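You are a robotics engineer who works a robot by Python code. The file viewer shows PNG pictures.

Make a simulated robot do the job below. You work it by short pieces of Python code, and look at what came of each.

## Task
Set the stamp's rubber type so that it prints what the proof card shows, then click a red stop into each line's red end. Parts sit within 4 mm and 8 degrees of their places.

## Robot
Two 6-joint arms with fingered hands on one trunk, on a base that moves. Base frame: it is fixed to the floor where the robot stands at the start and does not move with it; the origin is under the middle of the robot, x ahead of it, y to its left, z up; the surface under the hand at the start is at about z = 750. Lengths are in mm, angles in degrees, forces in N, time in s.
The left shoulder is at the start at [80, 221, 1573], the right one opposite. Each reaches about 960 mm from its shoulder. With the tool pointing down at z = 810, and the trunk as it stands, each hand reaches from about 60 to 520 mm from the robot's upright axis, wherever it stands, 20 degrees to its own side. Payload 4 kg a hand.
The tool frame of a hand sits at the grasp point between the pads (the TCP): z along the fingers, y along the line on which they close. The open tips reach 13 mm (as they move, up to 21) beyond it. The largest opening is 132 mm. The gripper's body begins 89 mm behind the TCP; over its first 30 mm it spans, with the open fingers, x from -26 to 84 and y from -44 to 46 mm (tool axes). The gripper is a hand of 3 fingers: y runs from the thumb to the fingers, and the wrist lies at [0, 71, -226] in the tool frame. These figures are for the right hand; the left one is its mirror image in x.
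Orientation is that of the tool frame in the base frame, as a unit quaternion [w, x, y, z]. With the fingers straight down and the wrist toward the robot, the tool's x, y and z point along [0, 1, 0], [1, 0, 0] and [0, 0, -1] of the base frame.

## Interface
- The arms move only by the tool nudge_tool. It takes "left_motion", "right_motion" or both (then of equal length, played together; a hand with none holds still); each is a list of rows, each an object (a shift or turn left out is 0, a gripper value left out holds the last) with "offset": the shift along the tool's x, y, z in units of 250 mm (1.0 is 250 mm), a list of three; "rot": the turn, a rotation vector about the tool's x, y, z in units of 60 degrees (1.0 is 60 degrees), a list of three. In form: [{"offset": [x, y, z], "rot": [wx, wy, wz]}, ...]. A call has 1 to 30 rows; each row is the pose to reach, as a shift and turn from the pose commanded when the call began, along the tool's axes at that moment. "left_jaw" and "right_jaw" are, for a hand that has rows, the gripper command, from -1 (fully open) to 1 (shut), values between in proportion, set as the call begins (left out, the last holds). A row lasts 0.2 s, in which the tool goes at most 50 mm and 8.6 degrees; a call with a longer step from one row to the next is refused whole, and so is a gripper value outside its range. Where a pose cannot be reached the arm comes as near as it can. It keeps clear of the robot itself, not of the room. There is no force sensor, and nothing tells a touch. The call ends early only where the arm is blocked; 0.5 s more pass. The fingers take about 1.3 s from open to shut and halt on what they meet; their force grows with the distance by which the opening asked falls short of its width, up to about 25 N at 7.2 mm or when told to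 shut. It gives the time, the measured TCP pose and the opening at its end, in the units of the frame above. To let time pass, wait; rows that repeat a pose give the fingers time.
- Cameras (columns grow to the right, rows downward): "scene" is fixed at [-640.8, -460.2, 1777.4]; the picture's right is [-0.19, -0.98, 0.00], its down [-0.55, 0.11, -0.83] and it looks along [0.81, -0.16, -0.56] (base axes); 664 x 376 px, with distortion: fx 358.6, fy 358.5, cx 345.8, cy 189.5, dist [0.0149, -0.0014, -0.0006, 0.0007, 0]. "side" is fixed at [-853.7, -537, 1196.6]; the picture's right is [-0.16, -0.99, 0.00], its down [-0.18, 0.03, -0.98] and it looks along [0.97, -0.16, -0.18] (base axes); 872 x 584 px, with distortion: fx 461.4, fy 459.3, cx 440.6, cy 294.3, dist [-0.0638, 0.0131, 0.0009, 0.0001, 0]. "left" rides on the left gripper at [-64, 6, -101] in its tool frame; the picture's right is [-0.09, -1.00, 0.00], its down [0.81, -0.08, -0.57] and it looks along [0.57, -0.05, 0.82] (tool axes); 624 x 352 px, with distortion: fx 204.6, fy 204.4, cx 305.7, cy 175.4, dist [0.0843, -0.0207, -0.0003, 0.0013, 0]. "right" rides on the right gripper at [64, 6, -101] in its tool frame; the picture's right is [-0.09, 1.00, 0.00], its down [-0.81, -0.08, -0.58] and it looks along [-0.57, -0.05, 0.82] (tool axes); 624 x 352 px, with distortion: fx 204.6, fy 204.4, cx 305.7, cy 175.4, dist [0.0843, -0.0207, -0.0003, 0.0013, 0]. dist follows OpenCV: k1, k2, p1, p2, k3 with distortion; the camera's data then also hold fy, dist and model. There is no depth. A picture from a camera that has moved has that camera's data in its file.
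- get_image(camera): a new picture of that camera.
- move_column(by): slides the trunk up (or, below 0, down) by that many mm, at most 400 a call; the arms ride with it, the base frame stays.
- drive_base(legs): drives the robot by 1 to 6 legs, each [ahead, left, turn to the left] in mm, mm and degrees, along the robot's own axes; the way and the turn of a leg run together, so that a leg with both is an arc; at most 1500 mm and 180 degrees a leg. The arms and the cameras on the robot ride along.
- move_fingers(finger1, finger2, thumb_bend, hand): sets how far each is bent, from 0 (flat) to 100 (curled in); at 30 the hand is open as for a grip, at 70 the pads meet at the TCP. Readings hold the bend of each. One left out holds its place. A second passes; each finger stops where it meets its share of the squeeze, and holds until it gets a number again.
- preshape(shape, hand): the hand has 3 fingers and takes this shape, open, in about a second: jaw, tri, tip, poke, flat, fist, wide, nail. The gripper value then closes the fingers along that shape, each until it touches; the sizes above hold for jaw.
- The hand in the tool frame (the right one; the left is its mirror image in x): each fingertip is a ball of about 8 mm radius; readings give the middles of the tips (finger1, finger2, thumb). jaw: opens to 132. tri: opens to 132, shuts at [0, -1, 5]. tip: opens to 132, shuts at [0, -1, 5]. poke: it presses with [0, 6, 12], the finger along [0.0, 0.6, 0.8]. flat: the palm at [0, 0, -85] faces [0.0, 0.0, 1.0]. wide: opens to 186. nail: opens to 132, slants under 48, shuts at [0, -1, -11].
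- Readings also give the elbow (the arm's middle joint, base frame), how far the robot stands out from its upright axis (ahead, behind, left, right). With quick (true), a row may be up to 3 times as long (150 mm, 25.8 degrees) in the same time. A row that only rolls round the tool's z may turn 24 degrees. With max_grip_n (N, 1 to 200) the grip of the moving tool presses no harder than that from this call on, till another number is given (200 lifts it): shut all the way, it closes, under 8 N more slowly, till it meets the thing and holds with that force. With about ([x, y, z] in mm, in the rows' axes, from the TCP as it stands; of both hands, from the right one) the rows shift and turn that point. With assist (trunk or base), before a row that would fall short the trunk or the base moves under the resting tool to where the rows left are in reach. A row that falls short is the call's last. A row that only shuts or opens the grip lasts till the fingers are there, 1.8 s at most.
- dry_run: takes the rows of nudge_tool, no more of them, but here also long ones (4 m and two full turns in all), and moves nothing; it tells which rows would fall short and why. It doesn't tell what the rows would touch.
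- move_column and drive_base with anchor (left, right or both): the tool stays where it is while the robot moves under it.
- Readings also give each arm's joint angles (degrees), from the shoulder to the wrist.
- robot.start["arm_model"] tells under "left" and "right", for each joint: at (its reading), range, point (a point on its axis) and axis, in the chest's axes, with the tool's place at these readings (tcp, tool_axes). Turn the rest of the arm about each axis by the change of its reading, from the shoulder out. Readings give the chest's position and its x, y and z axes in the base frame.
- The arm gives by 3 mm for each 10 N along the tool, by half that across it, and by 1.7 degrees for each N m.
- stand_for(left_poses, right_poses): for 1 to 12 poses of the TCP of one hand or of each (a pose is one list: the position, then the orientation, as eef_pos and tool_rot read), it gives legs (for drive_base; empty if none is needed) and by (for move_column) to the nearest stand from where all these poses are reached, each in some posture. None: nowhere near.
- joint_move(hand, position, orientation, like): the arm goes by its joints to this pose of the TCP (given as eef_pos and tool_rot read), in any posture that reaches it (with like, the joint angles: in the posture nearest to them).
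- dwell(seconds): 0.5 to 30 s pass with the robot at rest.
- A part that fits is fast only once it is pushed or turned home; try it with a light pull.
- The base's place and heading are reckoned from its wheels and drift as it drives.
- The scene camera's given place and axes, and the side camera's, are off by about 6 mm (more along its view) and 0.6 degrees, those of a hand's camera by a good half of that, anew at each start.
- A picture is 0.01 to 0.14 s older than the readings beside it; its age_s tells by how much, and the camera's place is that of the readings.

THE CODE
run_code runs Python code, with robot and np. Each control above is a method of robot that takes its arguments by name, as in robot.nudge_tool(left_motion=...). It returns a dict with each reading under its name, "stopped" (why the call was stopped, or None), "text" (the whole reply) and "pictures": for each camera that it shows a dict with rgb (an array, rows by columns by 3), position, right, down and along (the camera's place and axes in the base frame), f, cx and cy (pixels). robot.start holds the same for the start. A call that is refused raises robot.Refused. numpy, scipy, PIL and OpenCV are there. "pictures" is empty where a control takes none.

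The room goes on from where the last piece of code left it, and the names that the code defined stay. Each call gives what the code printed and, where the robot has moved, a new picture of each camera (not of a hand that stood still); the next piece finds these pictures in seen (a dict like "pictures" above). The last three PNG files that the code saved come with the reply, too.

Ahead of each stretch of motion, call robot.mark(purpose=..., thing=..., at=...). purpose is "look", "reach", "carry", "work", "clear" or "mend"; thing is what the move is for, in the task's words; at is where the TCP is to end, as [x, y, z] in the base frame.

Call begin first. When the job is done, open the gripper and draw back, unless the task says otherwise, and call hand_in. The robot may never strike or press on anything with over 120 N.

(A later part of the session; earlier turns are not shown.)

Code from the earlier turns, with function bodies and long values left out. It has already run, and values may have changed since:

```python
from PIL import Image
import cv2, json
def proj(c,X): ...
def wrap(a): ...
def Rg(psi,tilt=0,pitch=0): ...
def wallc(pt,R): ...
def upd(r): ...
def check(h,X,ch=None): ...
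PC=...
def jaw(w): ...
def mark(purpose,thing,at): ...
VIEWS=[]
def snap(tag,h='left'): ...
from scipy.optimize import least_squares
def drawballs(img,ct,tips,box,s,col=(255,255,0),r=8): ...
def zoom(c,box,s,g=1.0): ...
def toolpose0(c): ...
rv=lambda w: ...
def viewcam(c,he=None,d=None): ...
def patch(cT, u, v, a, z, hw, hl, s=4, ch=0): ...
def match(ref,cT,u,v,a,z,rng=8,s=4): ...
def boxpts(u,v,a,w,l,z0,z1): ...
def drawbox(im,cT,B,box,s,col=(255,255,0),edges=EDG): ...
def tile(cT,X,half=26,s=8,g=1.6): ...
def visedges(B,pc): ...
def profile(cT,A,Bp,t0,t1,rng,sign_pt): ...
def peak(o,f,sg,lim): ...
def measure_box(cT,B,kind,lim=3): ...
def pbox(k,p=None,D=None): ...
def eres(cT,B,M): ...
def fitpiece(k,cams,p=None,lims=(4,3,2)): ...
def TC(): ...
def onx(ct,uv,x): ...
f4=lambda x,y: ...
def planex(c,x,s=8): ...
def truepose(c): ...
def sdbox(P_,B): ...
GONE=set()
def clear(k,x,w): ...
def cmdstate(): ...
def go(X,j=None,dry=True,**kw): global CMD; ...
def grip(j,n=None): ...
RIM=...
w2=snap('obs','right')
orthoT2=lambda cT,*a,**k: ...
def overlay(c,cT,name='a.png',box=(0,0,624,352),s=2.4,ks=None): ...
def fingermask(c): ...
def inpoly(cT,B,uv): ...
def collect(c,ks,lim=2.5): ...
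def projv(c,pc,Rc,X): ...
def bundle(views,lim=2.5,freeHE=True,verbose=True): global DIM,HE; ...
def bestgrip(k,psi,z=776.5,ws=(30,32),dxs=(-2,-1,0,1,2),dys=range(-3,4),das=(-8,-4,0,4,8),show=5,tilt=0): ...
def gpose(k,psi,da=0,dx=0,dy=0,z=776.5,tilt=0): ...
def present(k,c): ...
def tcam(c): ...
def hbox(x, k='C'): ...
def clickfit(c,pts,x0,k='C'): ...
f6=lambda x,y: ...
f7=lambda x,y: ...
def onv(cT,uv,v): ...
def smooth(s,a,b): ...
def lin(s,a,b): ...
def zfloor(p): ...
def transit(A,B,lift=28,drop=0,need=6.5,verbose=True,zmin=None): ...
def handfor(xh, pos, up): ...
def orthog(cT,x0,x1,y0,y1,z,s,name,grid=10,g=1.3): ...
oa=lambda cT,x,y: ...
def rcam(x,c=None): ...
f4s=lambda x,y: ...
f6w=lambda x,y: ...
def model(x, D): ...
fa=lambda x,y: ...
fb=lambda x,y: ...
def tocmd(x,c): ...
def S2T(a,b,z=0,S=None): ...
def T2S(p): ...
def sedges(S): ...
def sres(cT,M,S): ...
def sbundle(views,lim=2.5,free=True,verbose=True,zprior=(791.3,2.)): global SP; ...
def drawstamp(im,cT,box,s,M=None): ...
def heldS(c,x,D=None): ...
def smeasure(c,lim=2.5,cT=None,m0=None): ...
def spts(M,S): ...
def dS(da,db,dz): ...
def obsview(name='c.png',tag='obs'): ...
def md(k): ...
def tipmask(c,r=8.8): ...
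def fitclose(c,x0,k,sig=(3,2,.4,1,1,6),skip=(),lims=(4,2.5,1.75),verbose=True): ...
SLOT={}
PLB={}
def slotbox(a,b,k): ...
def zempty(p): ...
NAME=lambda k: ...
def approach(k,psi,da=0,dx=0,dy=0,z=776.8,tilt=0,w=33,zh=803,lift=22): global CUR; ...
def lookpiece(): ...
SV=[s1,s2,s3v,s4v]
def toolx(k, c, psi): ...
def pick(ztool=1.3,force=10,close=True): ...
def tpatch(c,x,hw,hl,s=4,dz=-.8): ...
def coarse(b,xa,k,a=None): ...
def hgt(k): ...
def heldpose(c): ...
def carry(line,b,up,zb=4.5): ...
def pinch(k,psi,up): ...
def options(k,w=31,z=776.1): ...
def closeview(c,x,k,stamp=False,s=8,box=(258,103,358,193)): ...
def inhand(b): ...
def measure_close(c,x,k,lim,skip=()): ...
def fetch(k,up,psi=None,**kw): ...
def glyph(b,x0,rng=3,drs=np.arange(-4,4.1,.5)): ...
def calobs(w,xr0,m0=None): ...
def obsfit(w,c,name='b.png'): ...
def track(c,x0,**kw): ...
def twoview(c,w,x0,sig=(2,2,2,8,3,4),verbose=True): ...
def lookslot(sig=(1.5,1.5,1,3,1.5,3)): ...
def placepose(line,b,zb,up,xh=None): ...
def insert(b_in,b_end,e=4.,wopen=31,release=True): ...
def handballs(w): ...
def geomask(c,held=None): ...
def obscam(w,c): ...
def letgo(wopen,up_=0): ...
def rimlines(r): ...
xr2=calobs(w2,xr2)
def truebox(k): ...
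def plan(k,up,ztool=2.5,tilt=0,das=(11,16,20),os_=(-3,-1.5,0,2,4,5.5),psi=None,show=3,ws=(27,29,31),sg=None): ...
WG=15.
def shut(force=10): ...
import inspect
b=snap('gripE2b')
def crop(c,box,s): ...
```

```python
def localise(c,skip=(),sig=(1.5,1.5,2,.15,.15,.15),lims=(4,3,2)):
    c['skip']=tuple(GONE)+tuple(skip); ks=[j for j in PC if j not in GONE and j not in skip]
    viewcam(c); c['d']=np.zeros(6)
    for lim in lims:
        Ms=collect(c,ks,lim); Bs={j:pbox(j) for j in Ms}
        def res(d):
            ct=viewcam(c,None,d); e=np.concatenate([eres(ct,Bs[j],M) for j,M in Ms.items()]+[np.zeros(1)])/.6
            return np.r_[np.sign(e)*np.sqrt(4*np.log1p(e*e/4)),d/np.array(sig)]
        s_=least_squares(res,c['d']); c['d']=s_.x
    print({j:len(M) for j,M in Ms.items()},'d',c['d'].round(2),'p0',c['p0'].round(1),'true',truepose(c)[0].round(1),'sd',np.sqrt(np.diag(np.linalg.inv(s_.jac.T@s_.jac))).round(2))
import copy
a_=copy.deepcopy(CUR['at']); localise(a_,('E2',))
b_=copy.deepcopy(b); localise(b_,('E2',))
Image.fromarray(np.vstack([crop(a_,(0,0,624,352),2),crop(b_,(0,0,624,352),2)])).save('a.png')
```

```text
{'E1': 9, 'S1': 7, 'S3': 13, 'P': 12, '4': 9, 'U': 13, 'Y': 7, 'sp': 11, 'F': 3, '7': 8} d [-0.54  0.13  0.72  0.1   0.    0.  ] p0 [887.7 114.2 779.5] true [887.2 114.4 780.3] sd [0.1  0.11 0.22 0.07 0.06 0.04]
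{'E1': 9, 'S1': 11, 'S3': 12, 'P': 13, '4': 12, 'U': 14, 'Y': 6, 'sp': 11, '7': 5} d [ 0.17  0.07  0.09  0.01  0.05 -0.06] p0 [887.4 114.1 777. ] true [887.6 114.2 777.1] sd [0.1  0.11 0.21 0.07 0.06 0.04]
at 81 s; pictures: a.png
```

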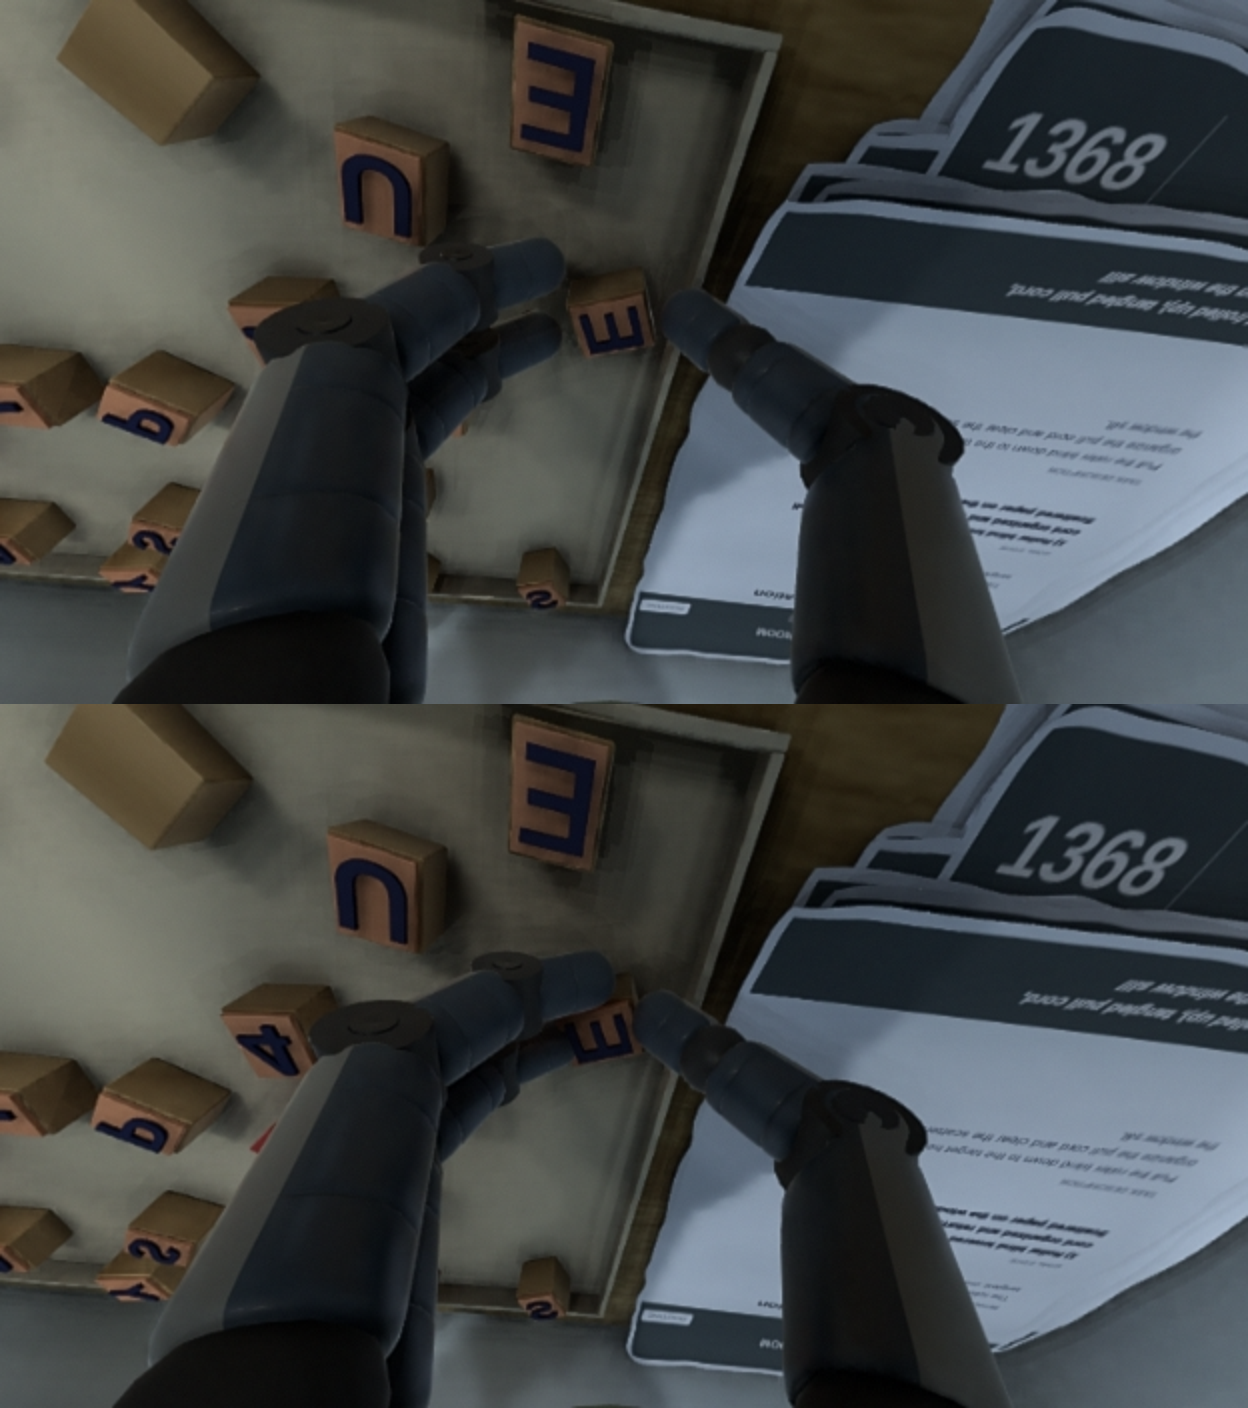

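```python
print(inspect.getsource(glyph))
k='E2'
x0=toolx(k,a_,CUR['psi']+CUR['da']); print('x0',x0)
xa=fitclose(a_,x0,k,sig=(3,3,.3,.15,.15,6))
CUR['at']=a_; CUR['xa']=xa
xb=xa.copy(); xb[2]=2.6
x1=coarse(b_,xb,k,None) if False else None
best=(-9,None); ref=tpatch(a_,xa,7.5,9.5)
for dr in np.arange(-10,10.1,1):
    x=xb.copy(); x[5]+=dr; big=tpatch(b_,x,15.5,17.5); R_=cv2.matchTemplate(big,ref,cv2.TM_CCOEFF_NORMED); i,j=np.unravel_index(np.argmax(R_),R_.shape)
    if R_[i,j]>best[0]: x[:3]+=rv(x[3:])@[j/4-8,8-i/4,0]; best=(R_[i,j],x)
print(best)
xg=glyph(b_,best[1]); print(xg)
Image.fromarray(np.hstack([closeview(a_,xa,k,s=7),closeview(b_,xg,k,s=7)])).save('a.png')
Rp=rv(xg[3:]); print('tips in piece frame',((b_['tips']-xg[:3])@Rp).round(1))
```

```text
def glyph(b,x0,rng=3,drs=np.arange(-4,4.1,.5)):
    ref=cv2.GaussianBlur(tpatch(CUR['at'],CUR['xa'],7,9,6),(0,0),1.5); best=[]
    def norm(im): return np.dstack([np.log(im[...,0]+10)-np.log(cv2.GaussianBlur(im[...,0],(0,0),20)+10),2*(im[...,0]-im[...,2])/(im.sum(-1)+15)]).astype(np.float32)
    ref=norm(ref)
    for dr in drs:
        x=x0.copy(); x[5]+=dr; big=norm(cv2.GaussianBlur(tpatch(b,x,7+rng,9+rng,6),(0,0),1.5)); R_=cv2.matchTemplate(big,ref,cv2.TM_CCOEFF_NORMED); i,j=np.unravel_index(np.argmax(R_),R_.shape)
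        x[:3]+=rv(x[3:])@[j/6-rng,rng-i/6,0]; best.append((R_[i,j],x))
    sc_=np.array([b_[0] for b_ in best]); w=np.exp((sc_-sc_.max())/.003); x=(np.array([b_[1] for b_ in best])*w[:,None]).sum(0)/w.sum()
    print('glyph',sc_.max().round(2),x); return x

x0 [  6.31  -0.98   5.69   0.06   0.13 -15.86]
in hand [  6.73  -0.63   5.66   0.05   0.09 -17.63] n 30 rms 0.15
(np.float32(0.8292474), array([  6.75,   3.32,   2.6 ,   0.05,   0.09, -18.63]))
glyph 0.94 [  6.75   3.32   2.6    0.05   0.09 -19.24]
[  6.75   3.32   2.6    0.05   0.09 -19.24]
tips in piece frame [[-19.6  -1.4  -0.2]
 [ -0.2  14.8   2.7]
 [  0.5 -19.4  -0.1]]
at 81 s; pictures: a.png
```

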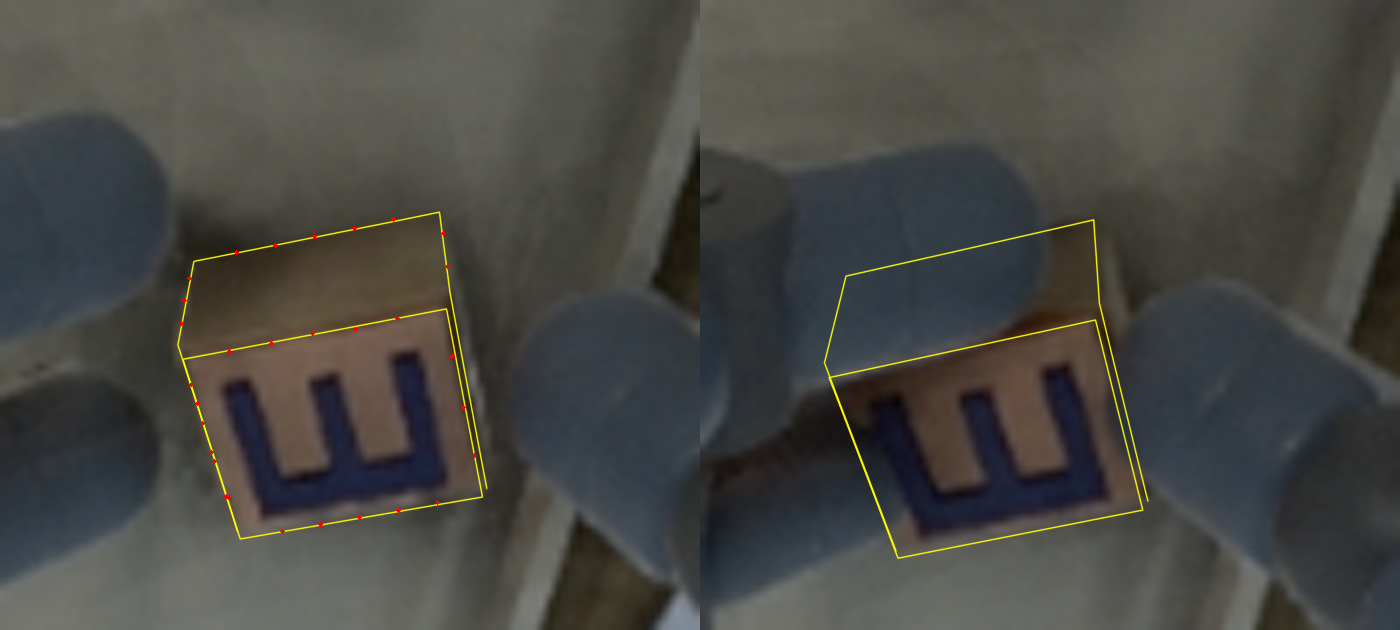

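```python
p,R=truepose(b_)
print({k_:v_[:4,:2].round(1).tolist() for k_,v_ in RIM.items()})
for nm,B in RIM.items():
    print(nm,((B[[0,1,2,3,4]]-p)@R).round(1).tolist())
print(PC['E2'])
for w in (26,28,30):
    for sh in (0,1,2):
        G=np.r_[p+R@[0,sh,1.2],cmdstate()[3:]]
        print(w,sh,clear('E2',G,w))
```

```text
{'rimF': [[1087.1, 145.5], [1090.3, 145.6], [1094.3, -177.0], [1091.1, -177.0]], 'rimN': [[819.8, 142.3], [823.0, 142.3], [826.9, -180.2], [823.7, -180.3]], 'rimL': [[1090.2, 145.7], [1090.3, 142.5], [819.9, 139.2], [819.9, 142.4]], 'rimR': [[1094.2, -173.9], [1094.2, -177.1], [823.8, -180.4], [823.8, -177.2]]}
rimF [[201.4, -16.2, 26.3], [204.6, -16.0, 26.3], [184.0, 305.9, 28.7], [180.8, 305.7, 28.7], [201.4, -16.1, 11.0]]
rimN [[-65.4, -33.4, 27.0], [-62.2, -33.1, 27.0], [-82.9, 288.7, 29.4], [-86.1, 288.5, 29.4], [-65.4, -33.2, 11.7]]
rimL [[204.5, -16.1, 26.3], [204.3, -12.9, 26.3], [-65.5, -30.3, 27.1], [-65.3, -33.4, 27.0], [204.5, -16.0, 11.0]]
rimR [[184.1, 302.8, 28.7], [183.9, 306.0, 28.7], [-86.0, 288.6, 29.4], [-85.8, 285.5, 29.4], [184.0, 302.9, 13.4]]
[np.float64(893.3660284390992), np.float64(115.81487387657549), np.float64(110.28038365623422)]
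26 0 ('rimL', -0.6)
26 1 ('rimL', -0.0)
26 2 ('rimL', 0.7)
28 0 ('rimL', -1.1)
28 1 ('rimL', -0.6)
28 2 ('rimL', -0.0)
30 0 ('rimL', -1.5)
30 1 ('rimL', -1.1)
30 2 ('rimL', -0.6)
at 81 s; pictures: none, as the robot has not moved
```

```python
def balls(im,c,box,s):
    ct=tcam(c)
    for t in c['tips']:
        uv=proj(ct,t[None])[0]; d=t-np.array([-64,6,-101]); d/=np.linalg.norm(d); e1=np.cross(d,[0,1,0]); e1/=np.linalg.norm(e1); e2=np.cross(d,e1)
        an=np.linspace(0,2*np.pi,40); Q=proj(ct,t+8*(np.cos(an)[:,None]*e1+np.sin(an)[:,None]*e2))
        cv2.polylines(im,[np.int32((Q+.5-box[:2])*s)],True,(0,255,0),1)
    return im
box=np.array((258,103,358,193)); s=8
ims=[]
for c in [b_]+[v for v in VIEWS if v['tag'] in('gripR',)][-1:]:
    im=zoom(c,box,s,2.2); ims.append(balls(im,c,box,s))
Image.fromarray(np.hstack(ims)).save('a.png')
print([v['tag'] for v in VIEWS][-40:])
```

```text
['obs', 'inS', 'obs', 'relS', 'obs', 'hovH', 'obs', 'atH', 'gripH', 'lowH', 'obs', 'inH', 'relH', 'obs', 'hovO', 'atO', 'gripO', 'lowO', 'obs', 'inO', 'relO', 'obs', 'hovR', 'atR', 'gripR', 'lowR', 'obs', 'inR', 'obs', 'lowR', 'obs', 'inR', 'obs', 'relR', 'obs', 'obs', 'hovE2', 'atE2', 'gripE2', 'gripE2b']
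at 81 s; pictures: a.png
```

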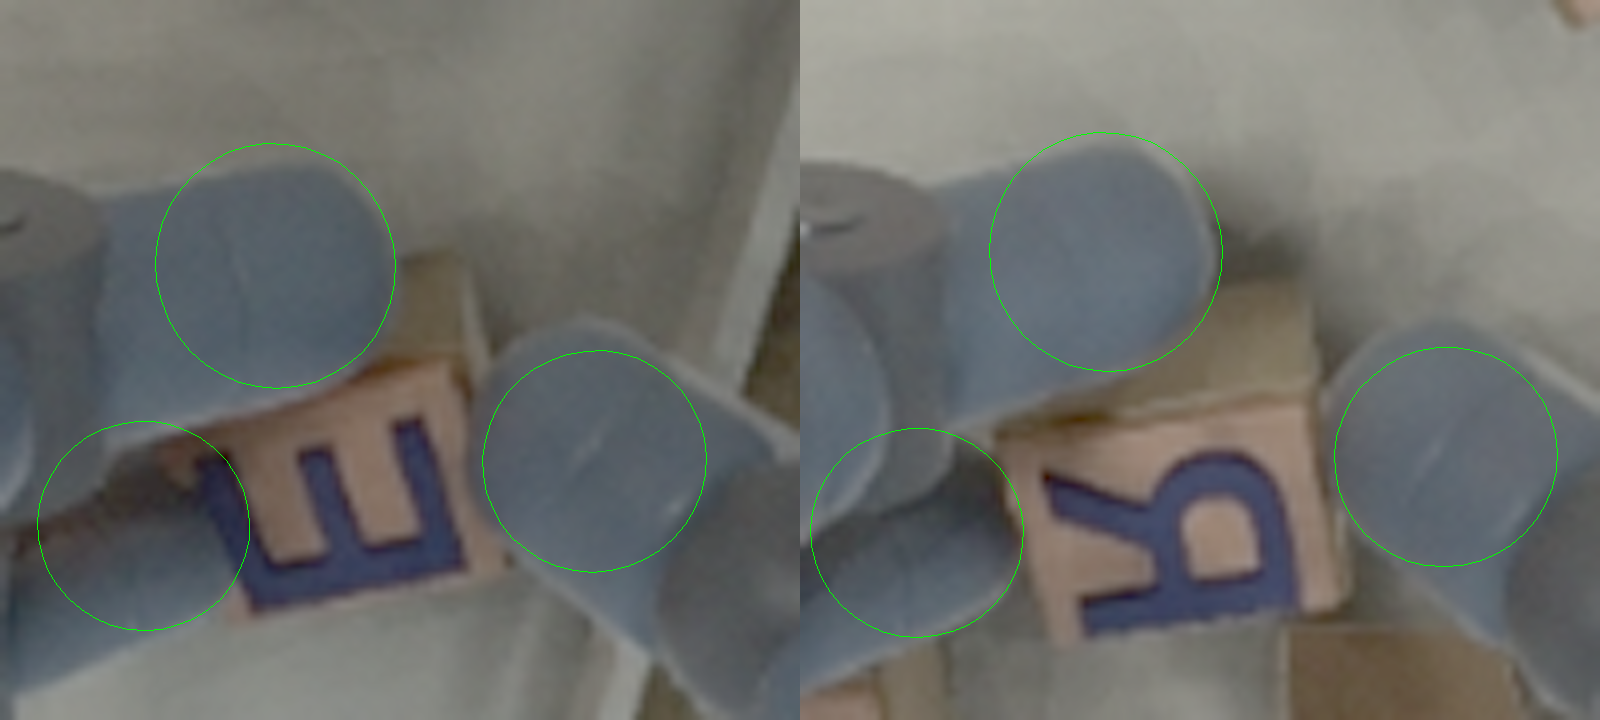

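```python
ims=[]
for t in ('gripH','lowH','gripO','lowO','gripR','lowR'):
    c=[v for v in VIEWS if v['tag']==t][0]; im=zoom(c,box,5,2.0); ims.append(balls(im,c,box,5)); print(t,c['tips'].tolist(),c['bend'],c['width'])
Image.fromarray(np.hstack([np.vstack(ims[0:2]),np.vstack(ims[2:4]),np.vstack(ims[4:6])])).save('a.png')
```

```text
gripH [[-11.6, 12.4, 4.0], [11.5, 18.0, 4.6], [-0.6, -15.6, 3.0]] [67.0, 64.0, 64.0] 19.8
lowH [[-11.6, 12.4, 4.0], [12.8, 15.7, 5.3], [0.4, -17.2, 2.8]] [68.0, 65.0, 64.0] 19.3
gripO [[-12.1, 20.3, 4.9], [12.7, 8.0, 6.3], [0.8, -18.5, 4.1]] [63.0, 70.0, 64.0] 15.3
lowO [[-11.8, 18.7, 4.8], [11.8, 0.2, 4.1], [0.0, -15.2, 2.8]] [63.0, 73.0, 65.0] 11.3
gripR [[-11.9, 6.6, 5.7], [12.1, 19.4, 5.1], [0.8, -19.1, 3.7]] [70.0, 63.0, 65.0] 13.2
lowR [[-13.4, 0.0, 2.0], [11.0, 18.7, 6.4], [0.2, -14.8, 3.4]] [74.0, 63.0, 66.0] 11.8
at 81 s; pictures: a.png
```

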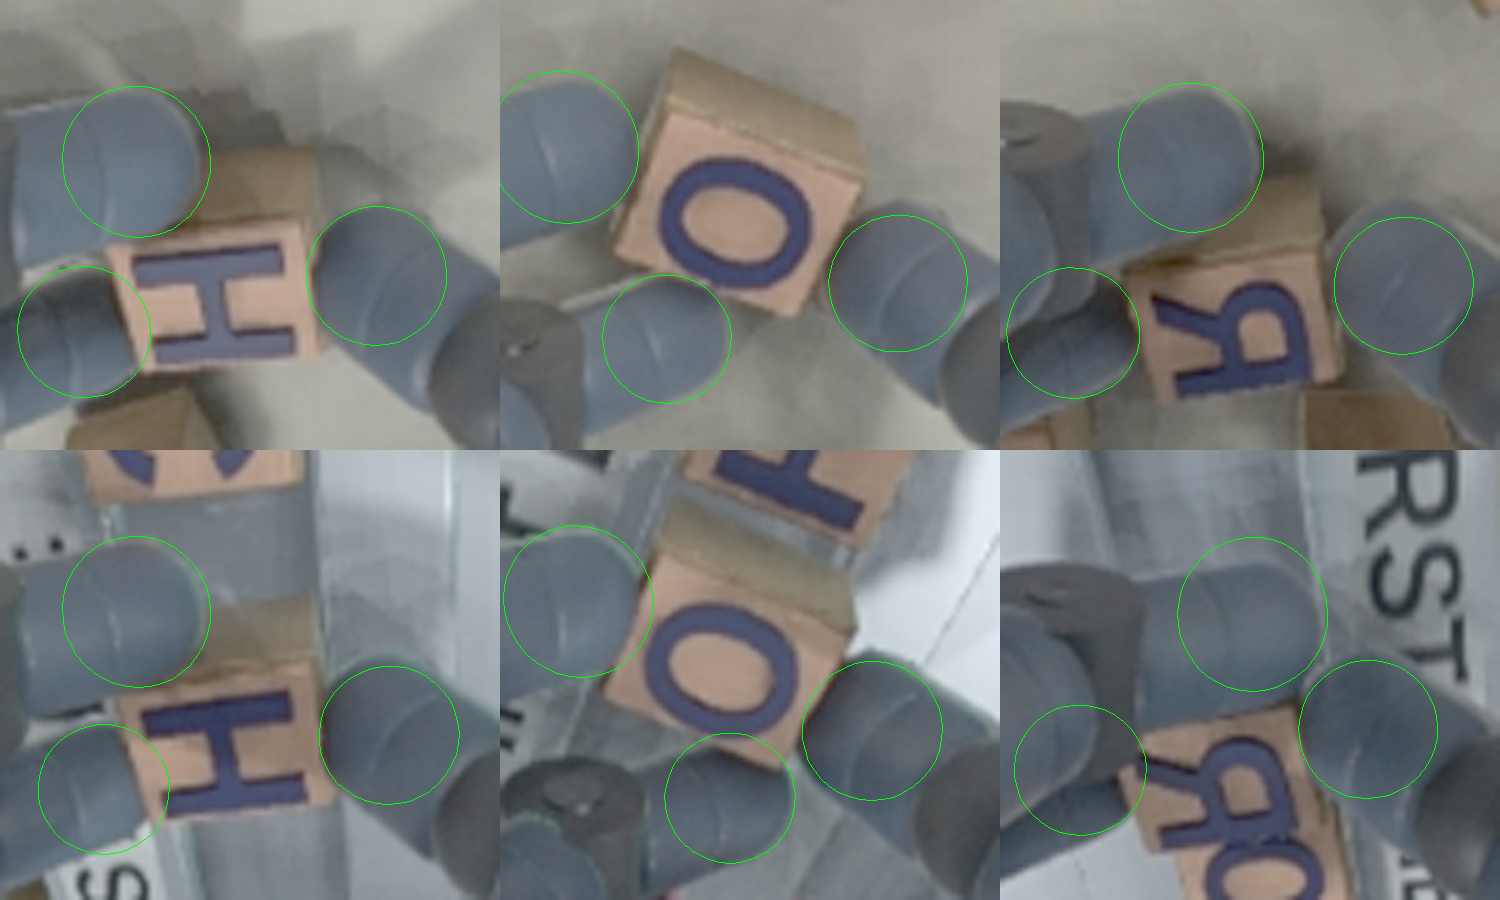

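```python
s0=cmdstate(); Rc=Rg(*s0[3:]); sh=Rc@[0,3.2,0]
X=np.array([np.r_[s0[:3]+sh*.6,s0[3:]],np.r_[s0[:3]+sh,s0[3:]],np.r_[s0[:3]+sh+[0,0,-1.2],s0[3:]]])
mark('mend','letter E: grip it anew',X[-1])
go(X,j=jaw(29),dry=False)
a=snap('atE2b'); localise(a,('E2',))
p,R=truepose(a); pb,Rb=truepose(b_)
xg2=xg.copy(); xg2[:3]=R.T@(pb+Rb@xg[:3]-p); xg2[2]=p[2]-774.5; xg2[1]-=1.5
xg2=glyph(a,xg2,rng=4); xa2=fitclose(a,xg2,'E2',sig=(1,1,.3,.15,.15,2))
print(a['tips'],a['bend'])
Image.fromarray(closeview(a,xa2,'E2',s=8)).save('a.png')
```

```text
t 82.5 rows 3 margin 29 read-cmd [-0.6 -2.4  0.2  0.2 -0.1 -0. ] open 28.3 chest 1539.0
{'E1': 6, 'S1': 6, 'S3': 12, 'P': 11, '4': 6, 'J': 5, 'U': 12, 'Y': 5, 'sp': 11, 'F': 4, '7': 8} d [-0.23  0.11  1.27  0.04  0.01 -0.15] p0 [888.  110.3 775.2] true [887.8 110.4 776.5] sd [0.1  0.1  0.22 0.07 0.06 0.04]
glyph 0.97 [  6.95   1.32   1.97   0.05   0.09 -16.92]
in hand [  6.64   1.32   1.68   0.06   0.05 -16.36] n 30 rms 0.27
[[-12.6  21.    5.2]
 [ 12.2  22.1   5. ]
 [  0.5 -21.2   3.7]] [62.0, 61.0, 62.0]
at 83 s; pictures: scene, left, side, a.png
```

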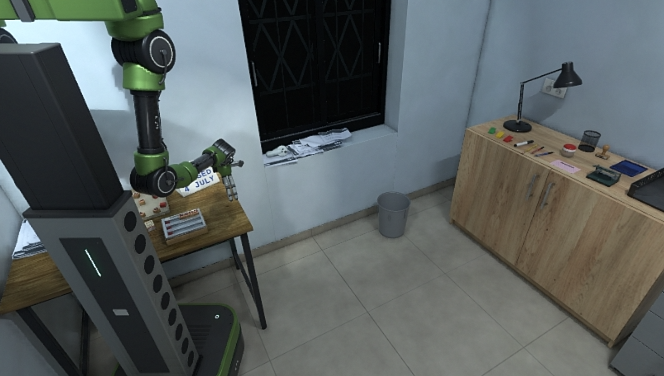

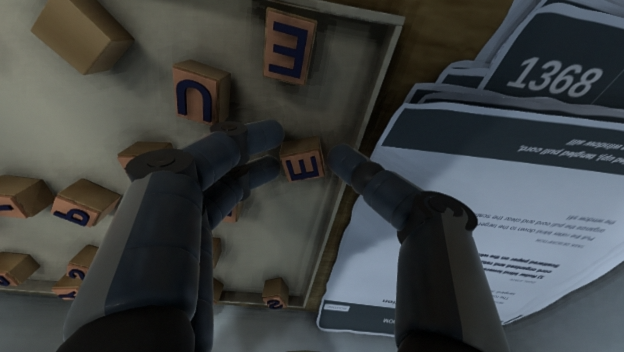

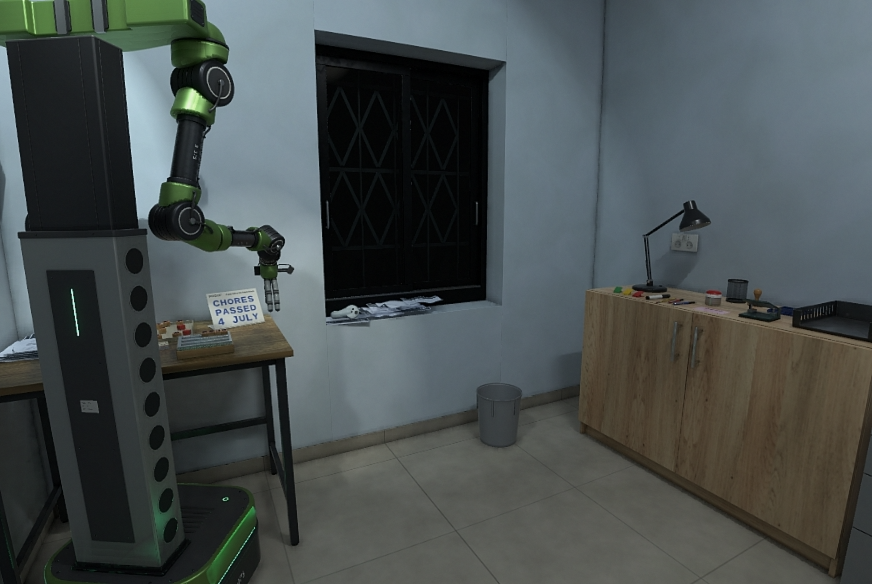

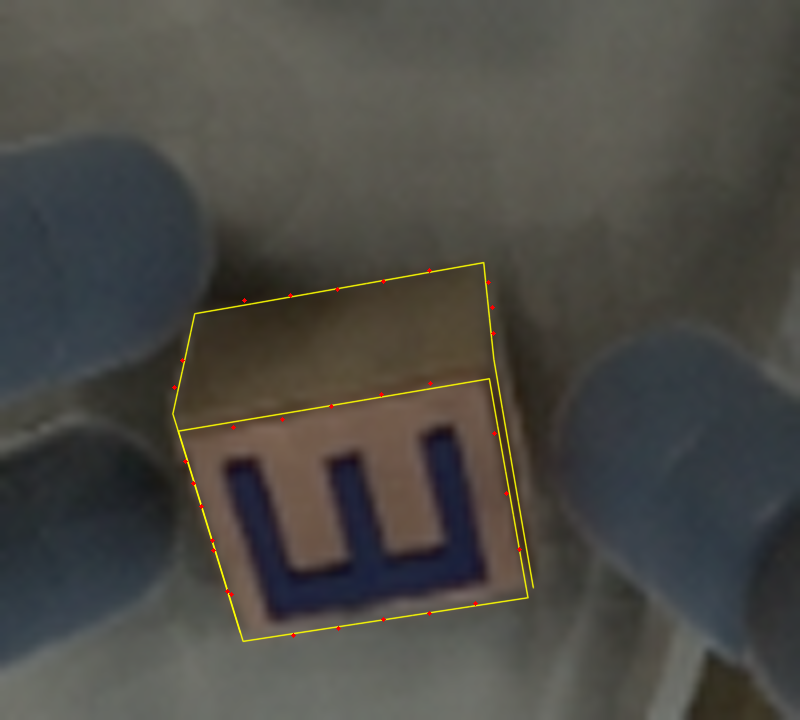

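```python
CUR['at']=a; CUR['xa']=xa2
r=upd(robot.move_fingers(finger2=68,thumb_bend=68,hand='left')); print(r['text'][:1500])
bq=snap('gripE2c'); im=inhand(bq); print(bq['tips'],bq['bend'])
Image.fromarray(balls(im,bq,np.array((258,103,358,193)),7)).save('a.png')
```

```text
clock: 83.8
left_eef_pos: [806.6, 386.7, 774.6]
left_tool_rot: [0.003, 0.98, 0.199, -0.001]
left_grip_width: 27.3
left_shape: fingers
left_bend: [62.0, 64.0, 67.0]
left_fingertips: [[-12.2, 22.5, 4.8], [11.7, 16.8, 6.4], [0.0, -19.0, 6.0]]
left_joint angles: [12.5, -16.0, 0.0, 83.7, -36.4, -85.7, -59.6]
left_elbow: [531.6, 314.5, 1169.6]
right_eef_pos: [773.8, -203.2, 883.5]
right_tool_rot: [-0.001, 0.815, -0.58, -0.002]
right_grip_width: 131.9
right_shape: jaw
right_bend: [30.0, 30.0, 30.0]
right_fingertips: [[12.4, 73.4, 5.0], [-12.5, 74.2, 5.1], [-0.1, -75.2, 4.1]]
right_joint angles: [18.7, -23.3, 0.0, 108.2, 33.9, -60.9, 120.4]
right_elbow: [411.3, -56.4, 1178.5]
trunk travel left (down, up): [-791.0, 49.0]
robot x, y, heading: [478.0, 117.4, -11.2]
stands out: [432.0, 290.0, 384.0, 356.0]
chest position: [476.8, 117.5, 1539.0]
chest axes: [[0.9808, -0.1953, -0.0006], [0.1953, 0.9808, -0.0001], [0.0006, -0.0001, 1.0]]
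coarse 0.98 [  7.38  -0.48   1.68   0.06   0.05 -17.36]
in hand [  7.14  -0.3    1.32  -0.04  -0.24 -18.1 ] n 31 rms 0.2
[[-12.2  22.5   4.8]
 [ 11.7  16.8   6.4]
 [  0.  -19.    6. ]] [62.0, 64.0, 67.0]
at 84 s; pictures: scene, side, a.png
```

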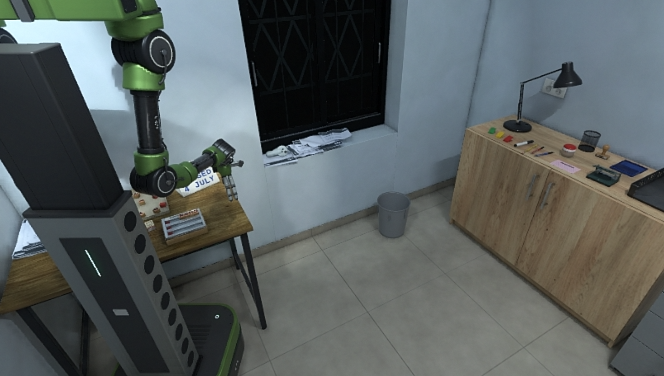

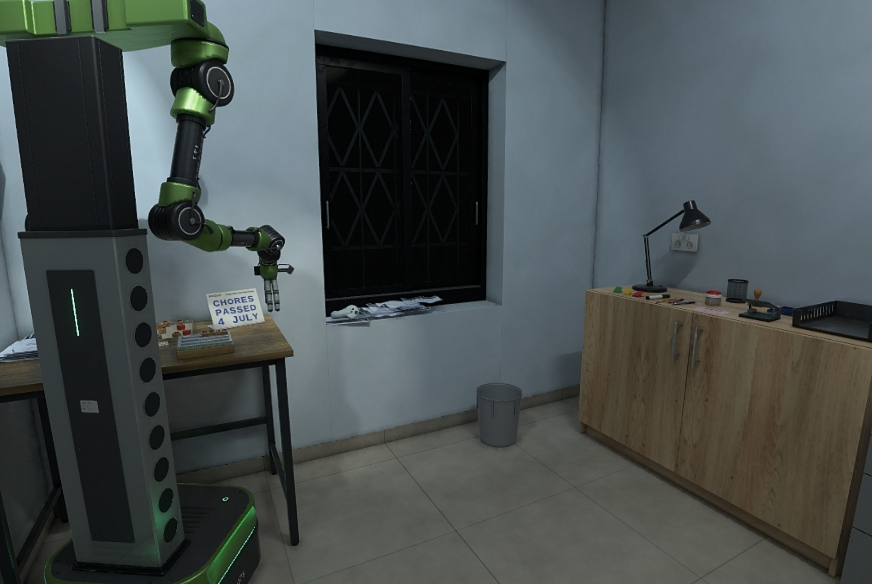

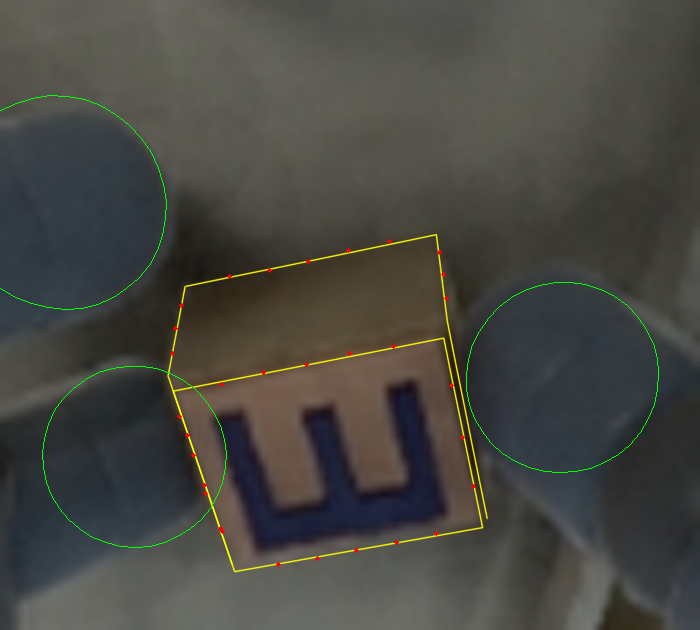

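```python
carry(1,23.5,-180); print(CUR['low']['tips'],CUR['low']['bend'])
```

```text
transit (0, 1, 0, 0) margin 25.3 wall 182 rows 20
t 88.4 rows 20 margin 25 read-cmd [ 0.7 -3.7  0.5 -0.   0.2  0.2] open 27.3 chest 1537.5
 [28] rms 0.23 sd z 0.0 [ 0.34  0.63 -0.06  0.1   0.01  0.07]
glyph 0.96 [  6.89  -0.54   1.32  -0.04  -0.24 -17.64]
two-view [  6.68  -0.52   1.2   -0.57  -1.22 -17.86  -0.01   0.64] misfit 0.11 0.19
foot a,b,z [-0.06 22.6   4.33] angles [-0.16 -1.02 -0.34] true-cmd [ 0.82 -2.14  0.41]
[[-12.2  22.5   4.8]
 [ 11.7  16.8   6.4]
 [  0.5 -18.8   7.3]] [62.0, 64.0, 67.0]
at 88 s; pictures: scene, left, side, a.png, b.png
```

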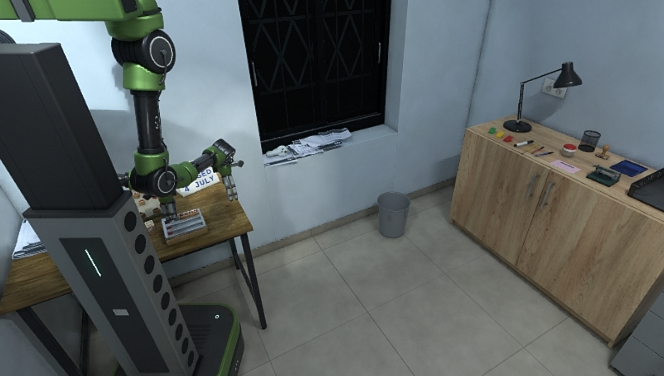

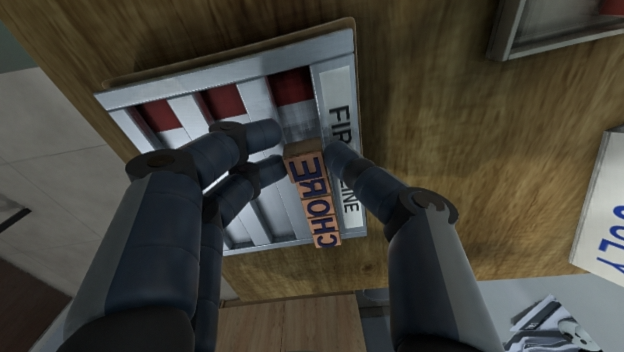

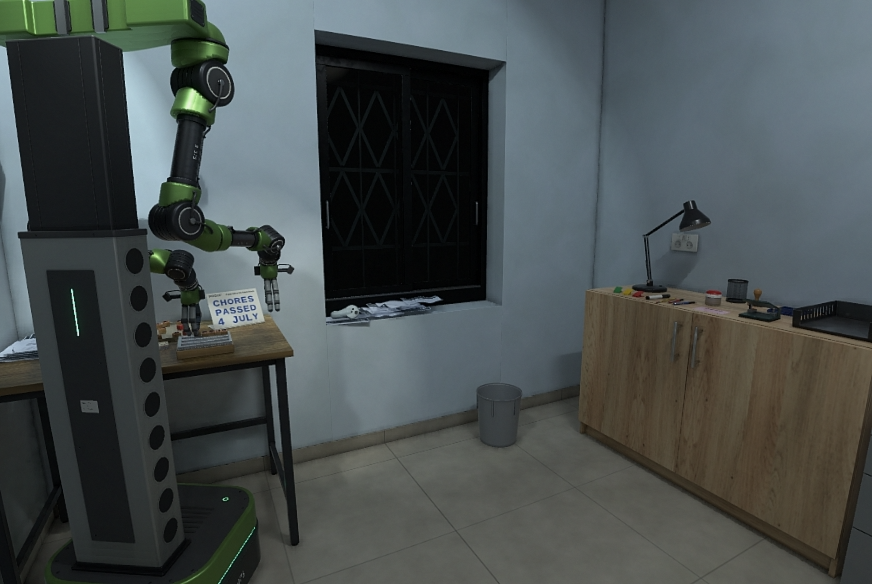

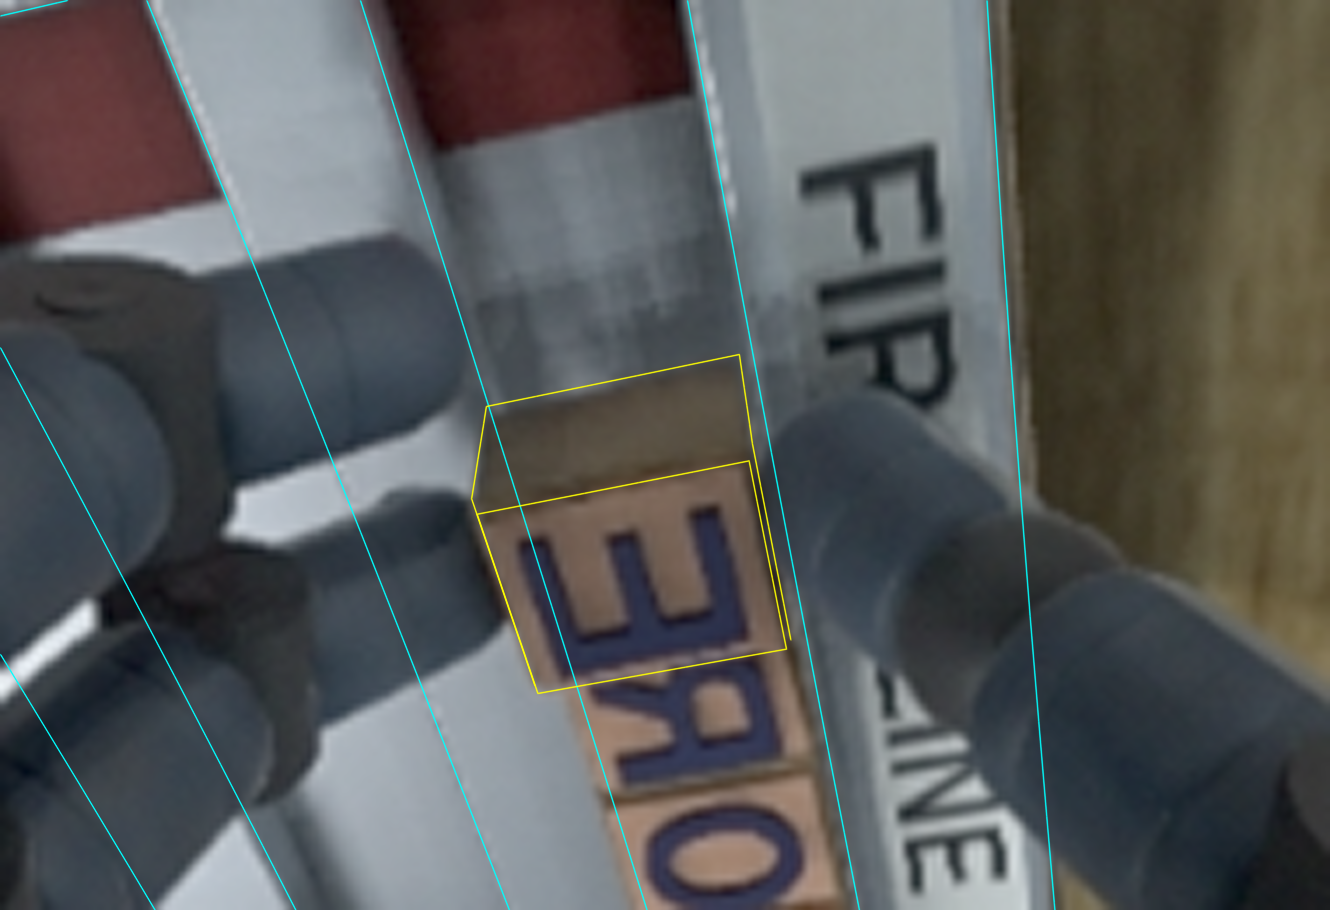

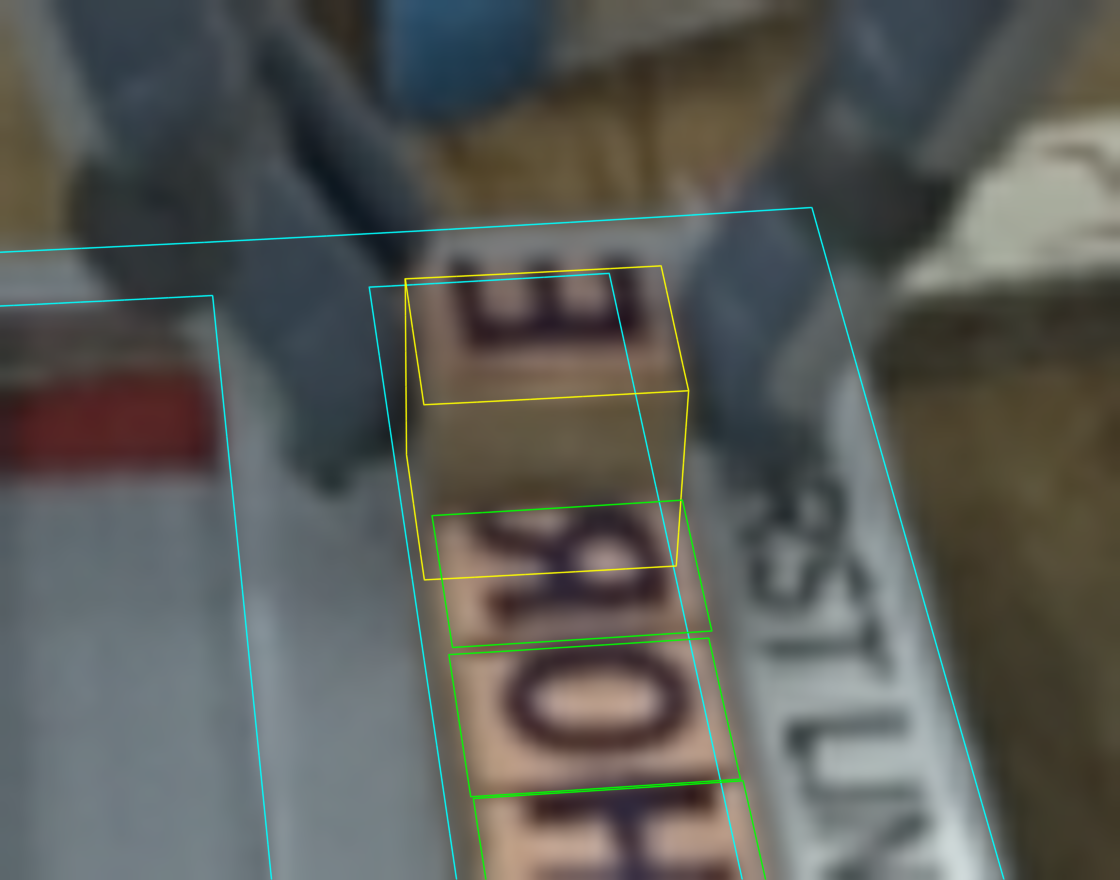

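```python
insert(22.3,19.6,e=2.3,wopen=31)
```

```text
t 89.6 rows 5 margin 40 read-cmd [ 0.2 -1.   1.4 -0.2 -0.3 -0.1] open 27.2 chest 1537.5
glyph 0.96 [  6.99  -0.62   1.21  -0.57  -1.22 -16.7 ]
two-view [  6.99  -0.67   1.49  -0.42  -3.61 -17.21  -0.04   0.45] misfit 0.1 0.24
slip [ 0.3 -0.1  0.3  0.2 -2.4  0.6] foot [-0.3  20.7  -2.03] angles [-0.87 -2.72  0.45]
t 91.1 open 31.7 [[-11.3, 23.6, 4.1], [12.3, 24.0, 5.0], [0.5, -24.3, 3.5]] [60.0, 60.0, 60.0]
glyph 0.97 [  7.11  -0.6    6.07  -0.45  -0.84 -16.47]
two-view [  7.32  -0.76   6.44   0.25   0.48 -16.99  -0.13   0.57] misfit 0.13 0.34
set at a,b,top [-0.45 19.12 11.96] angles [-1.03  1.4   0.5 ]
at 91 s; pictures: scene, left, side, c.png, a.png
```

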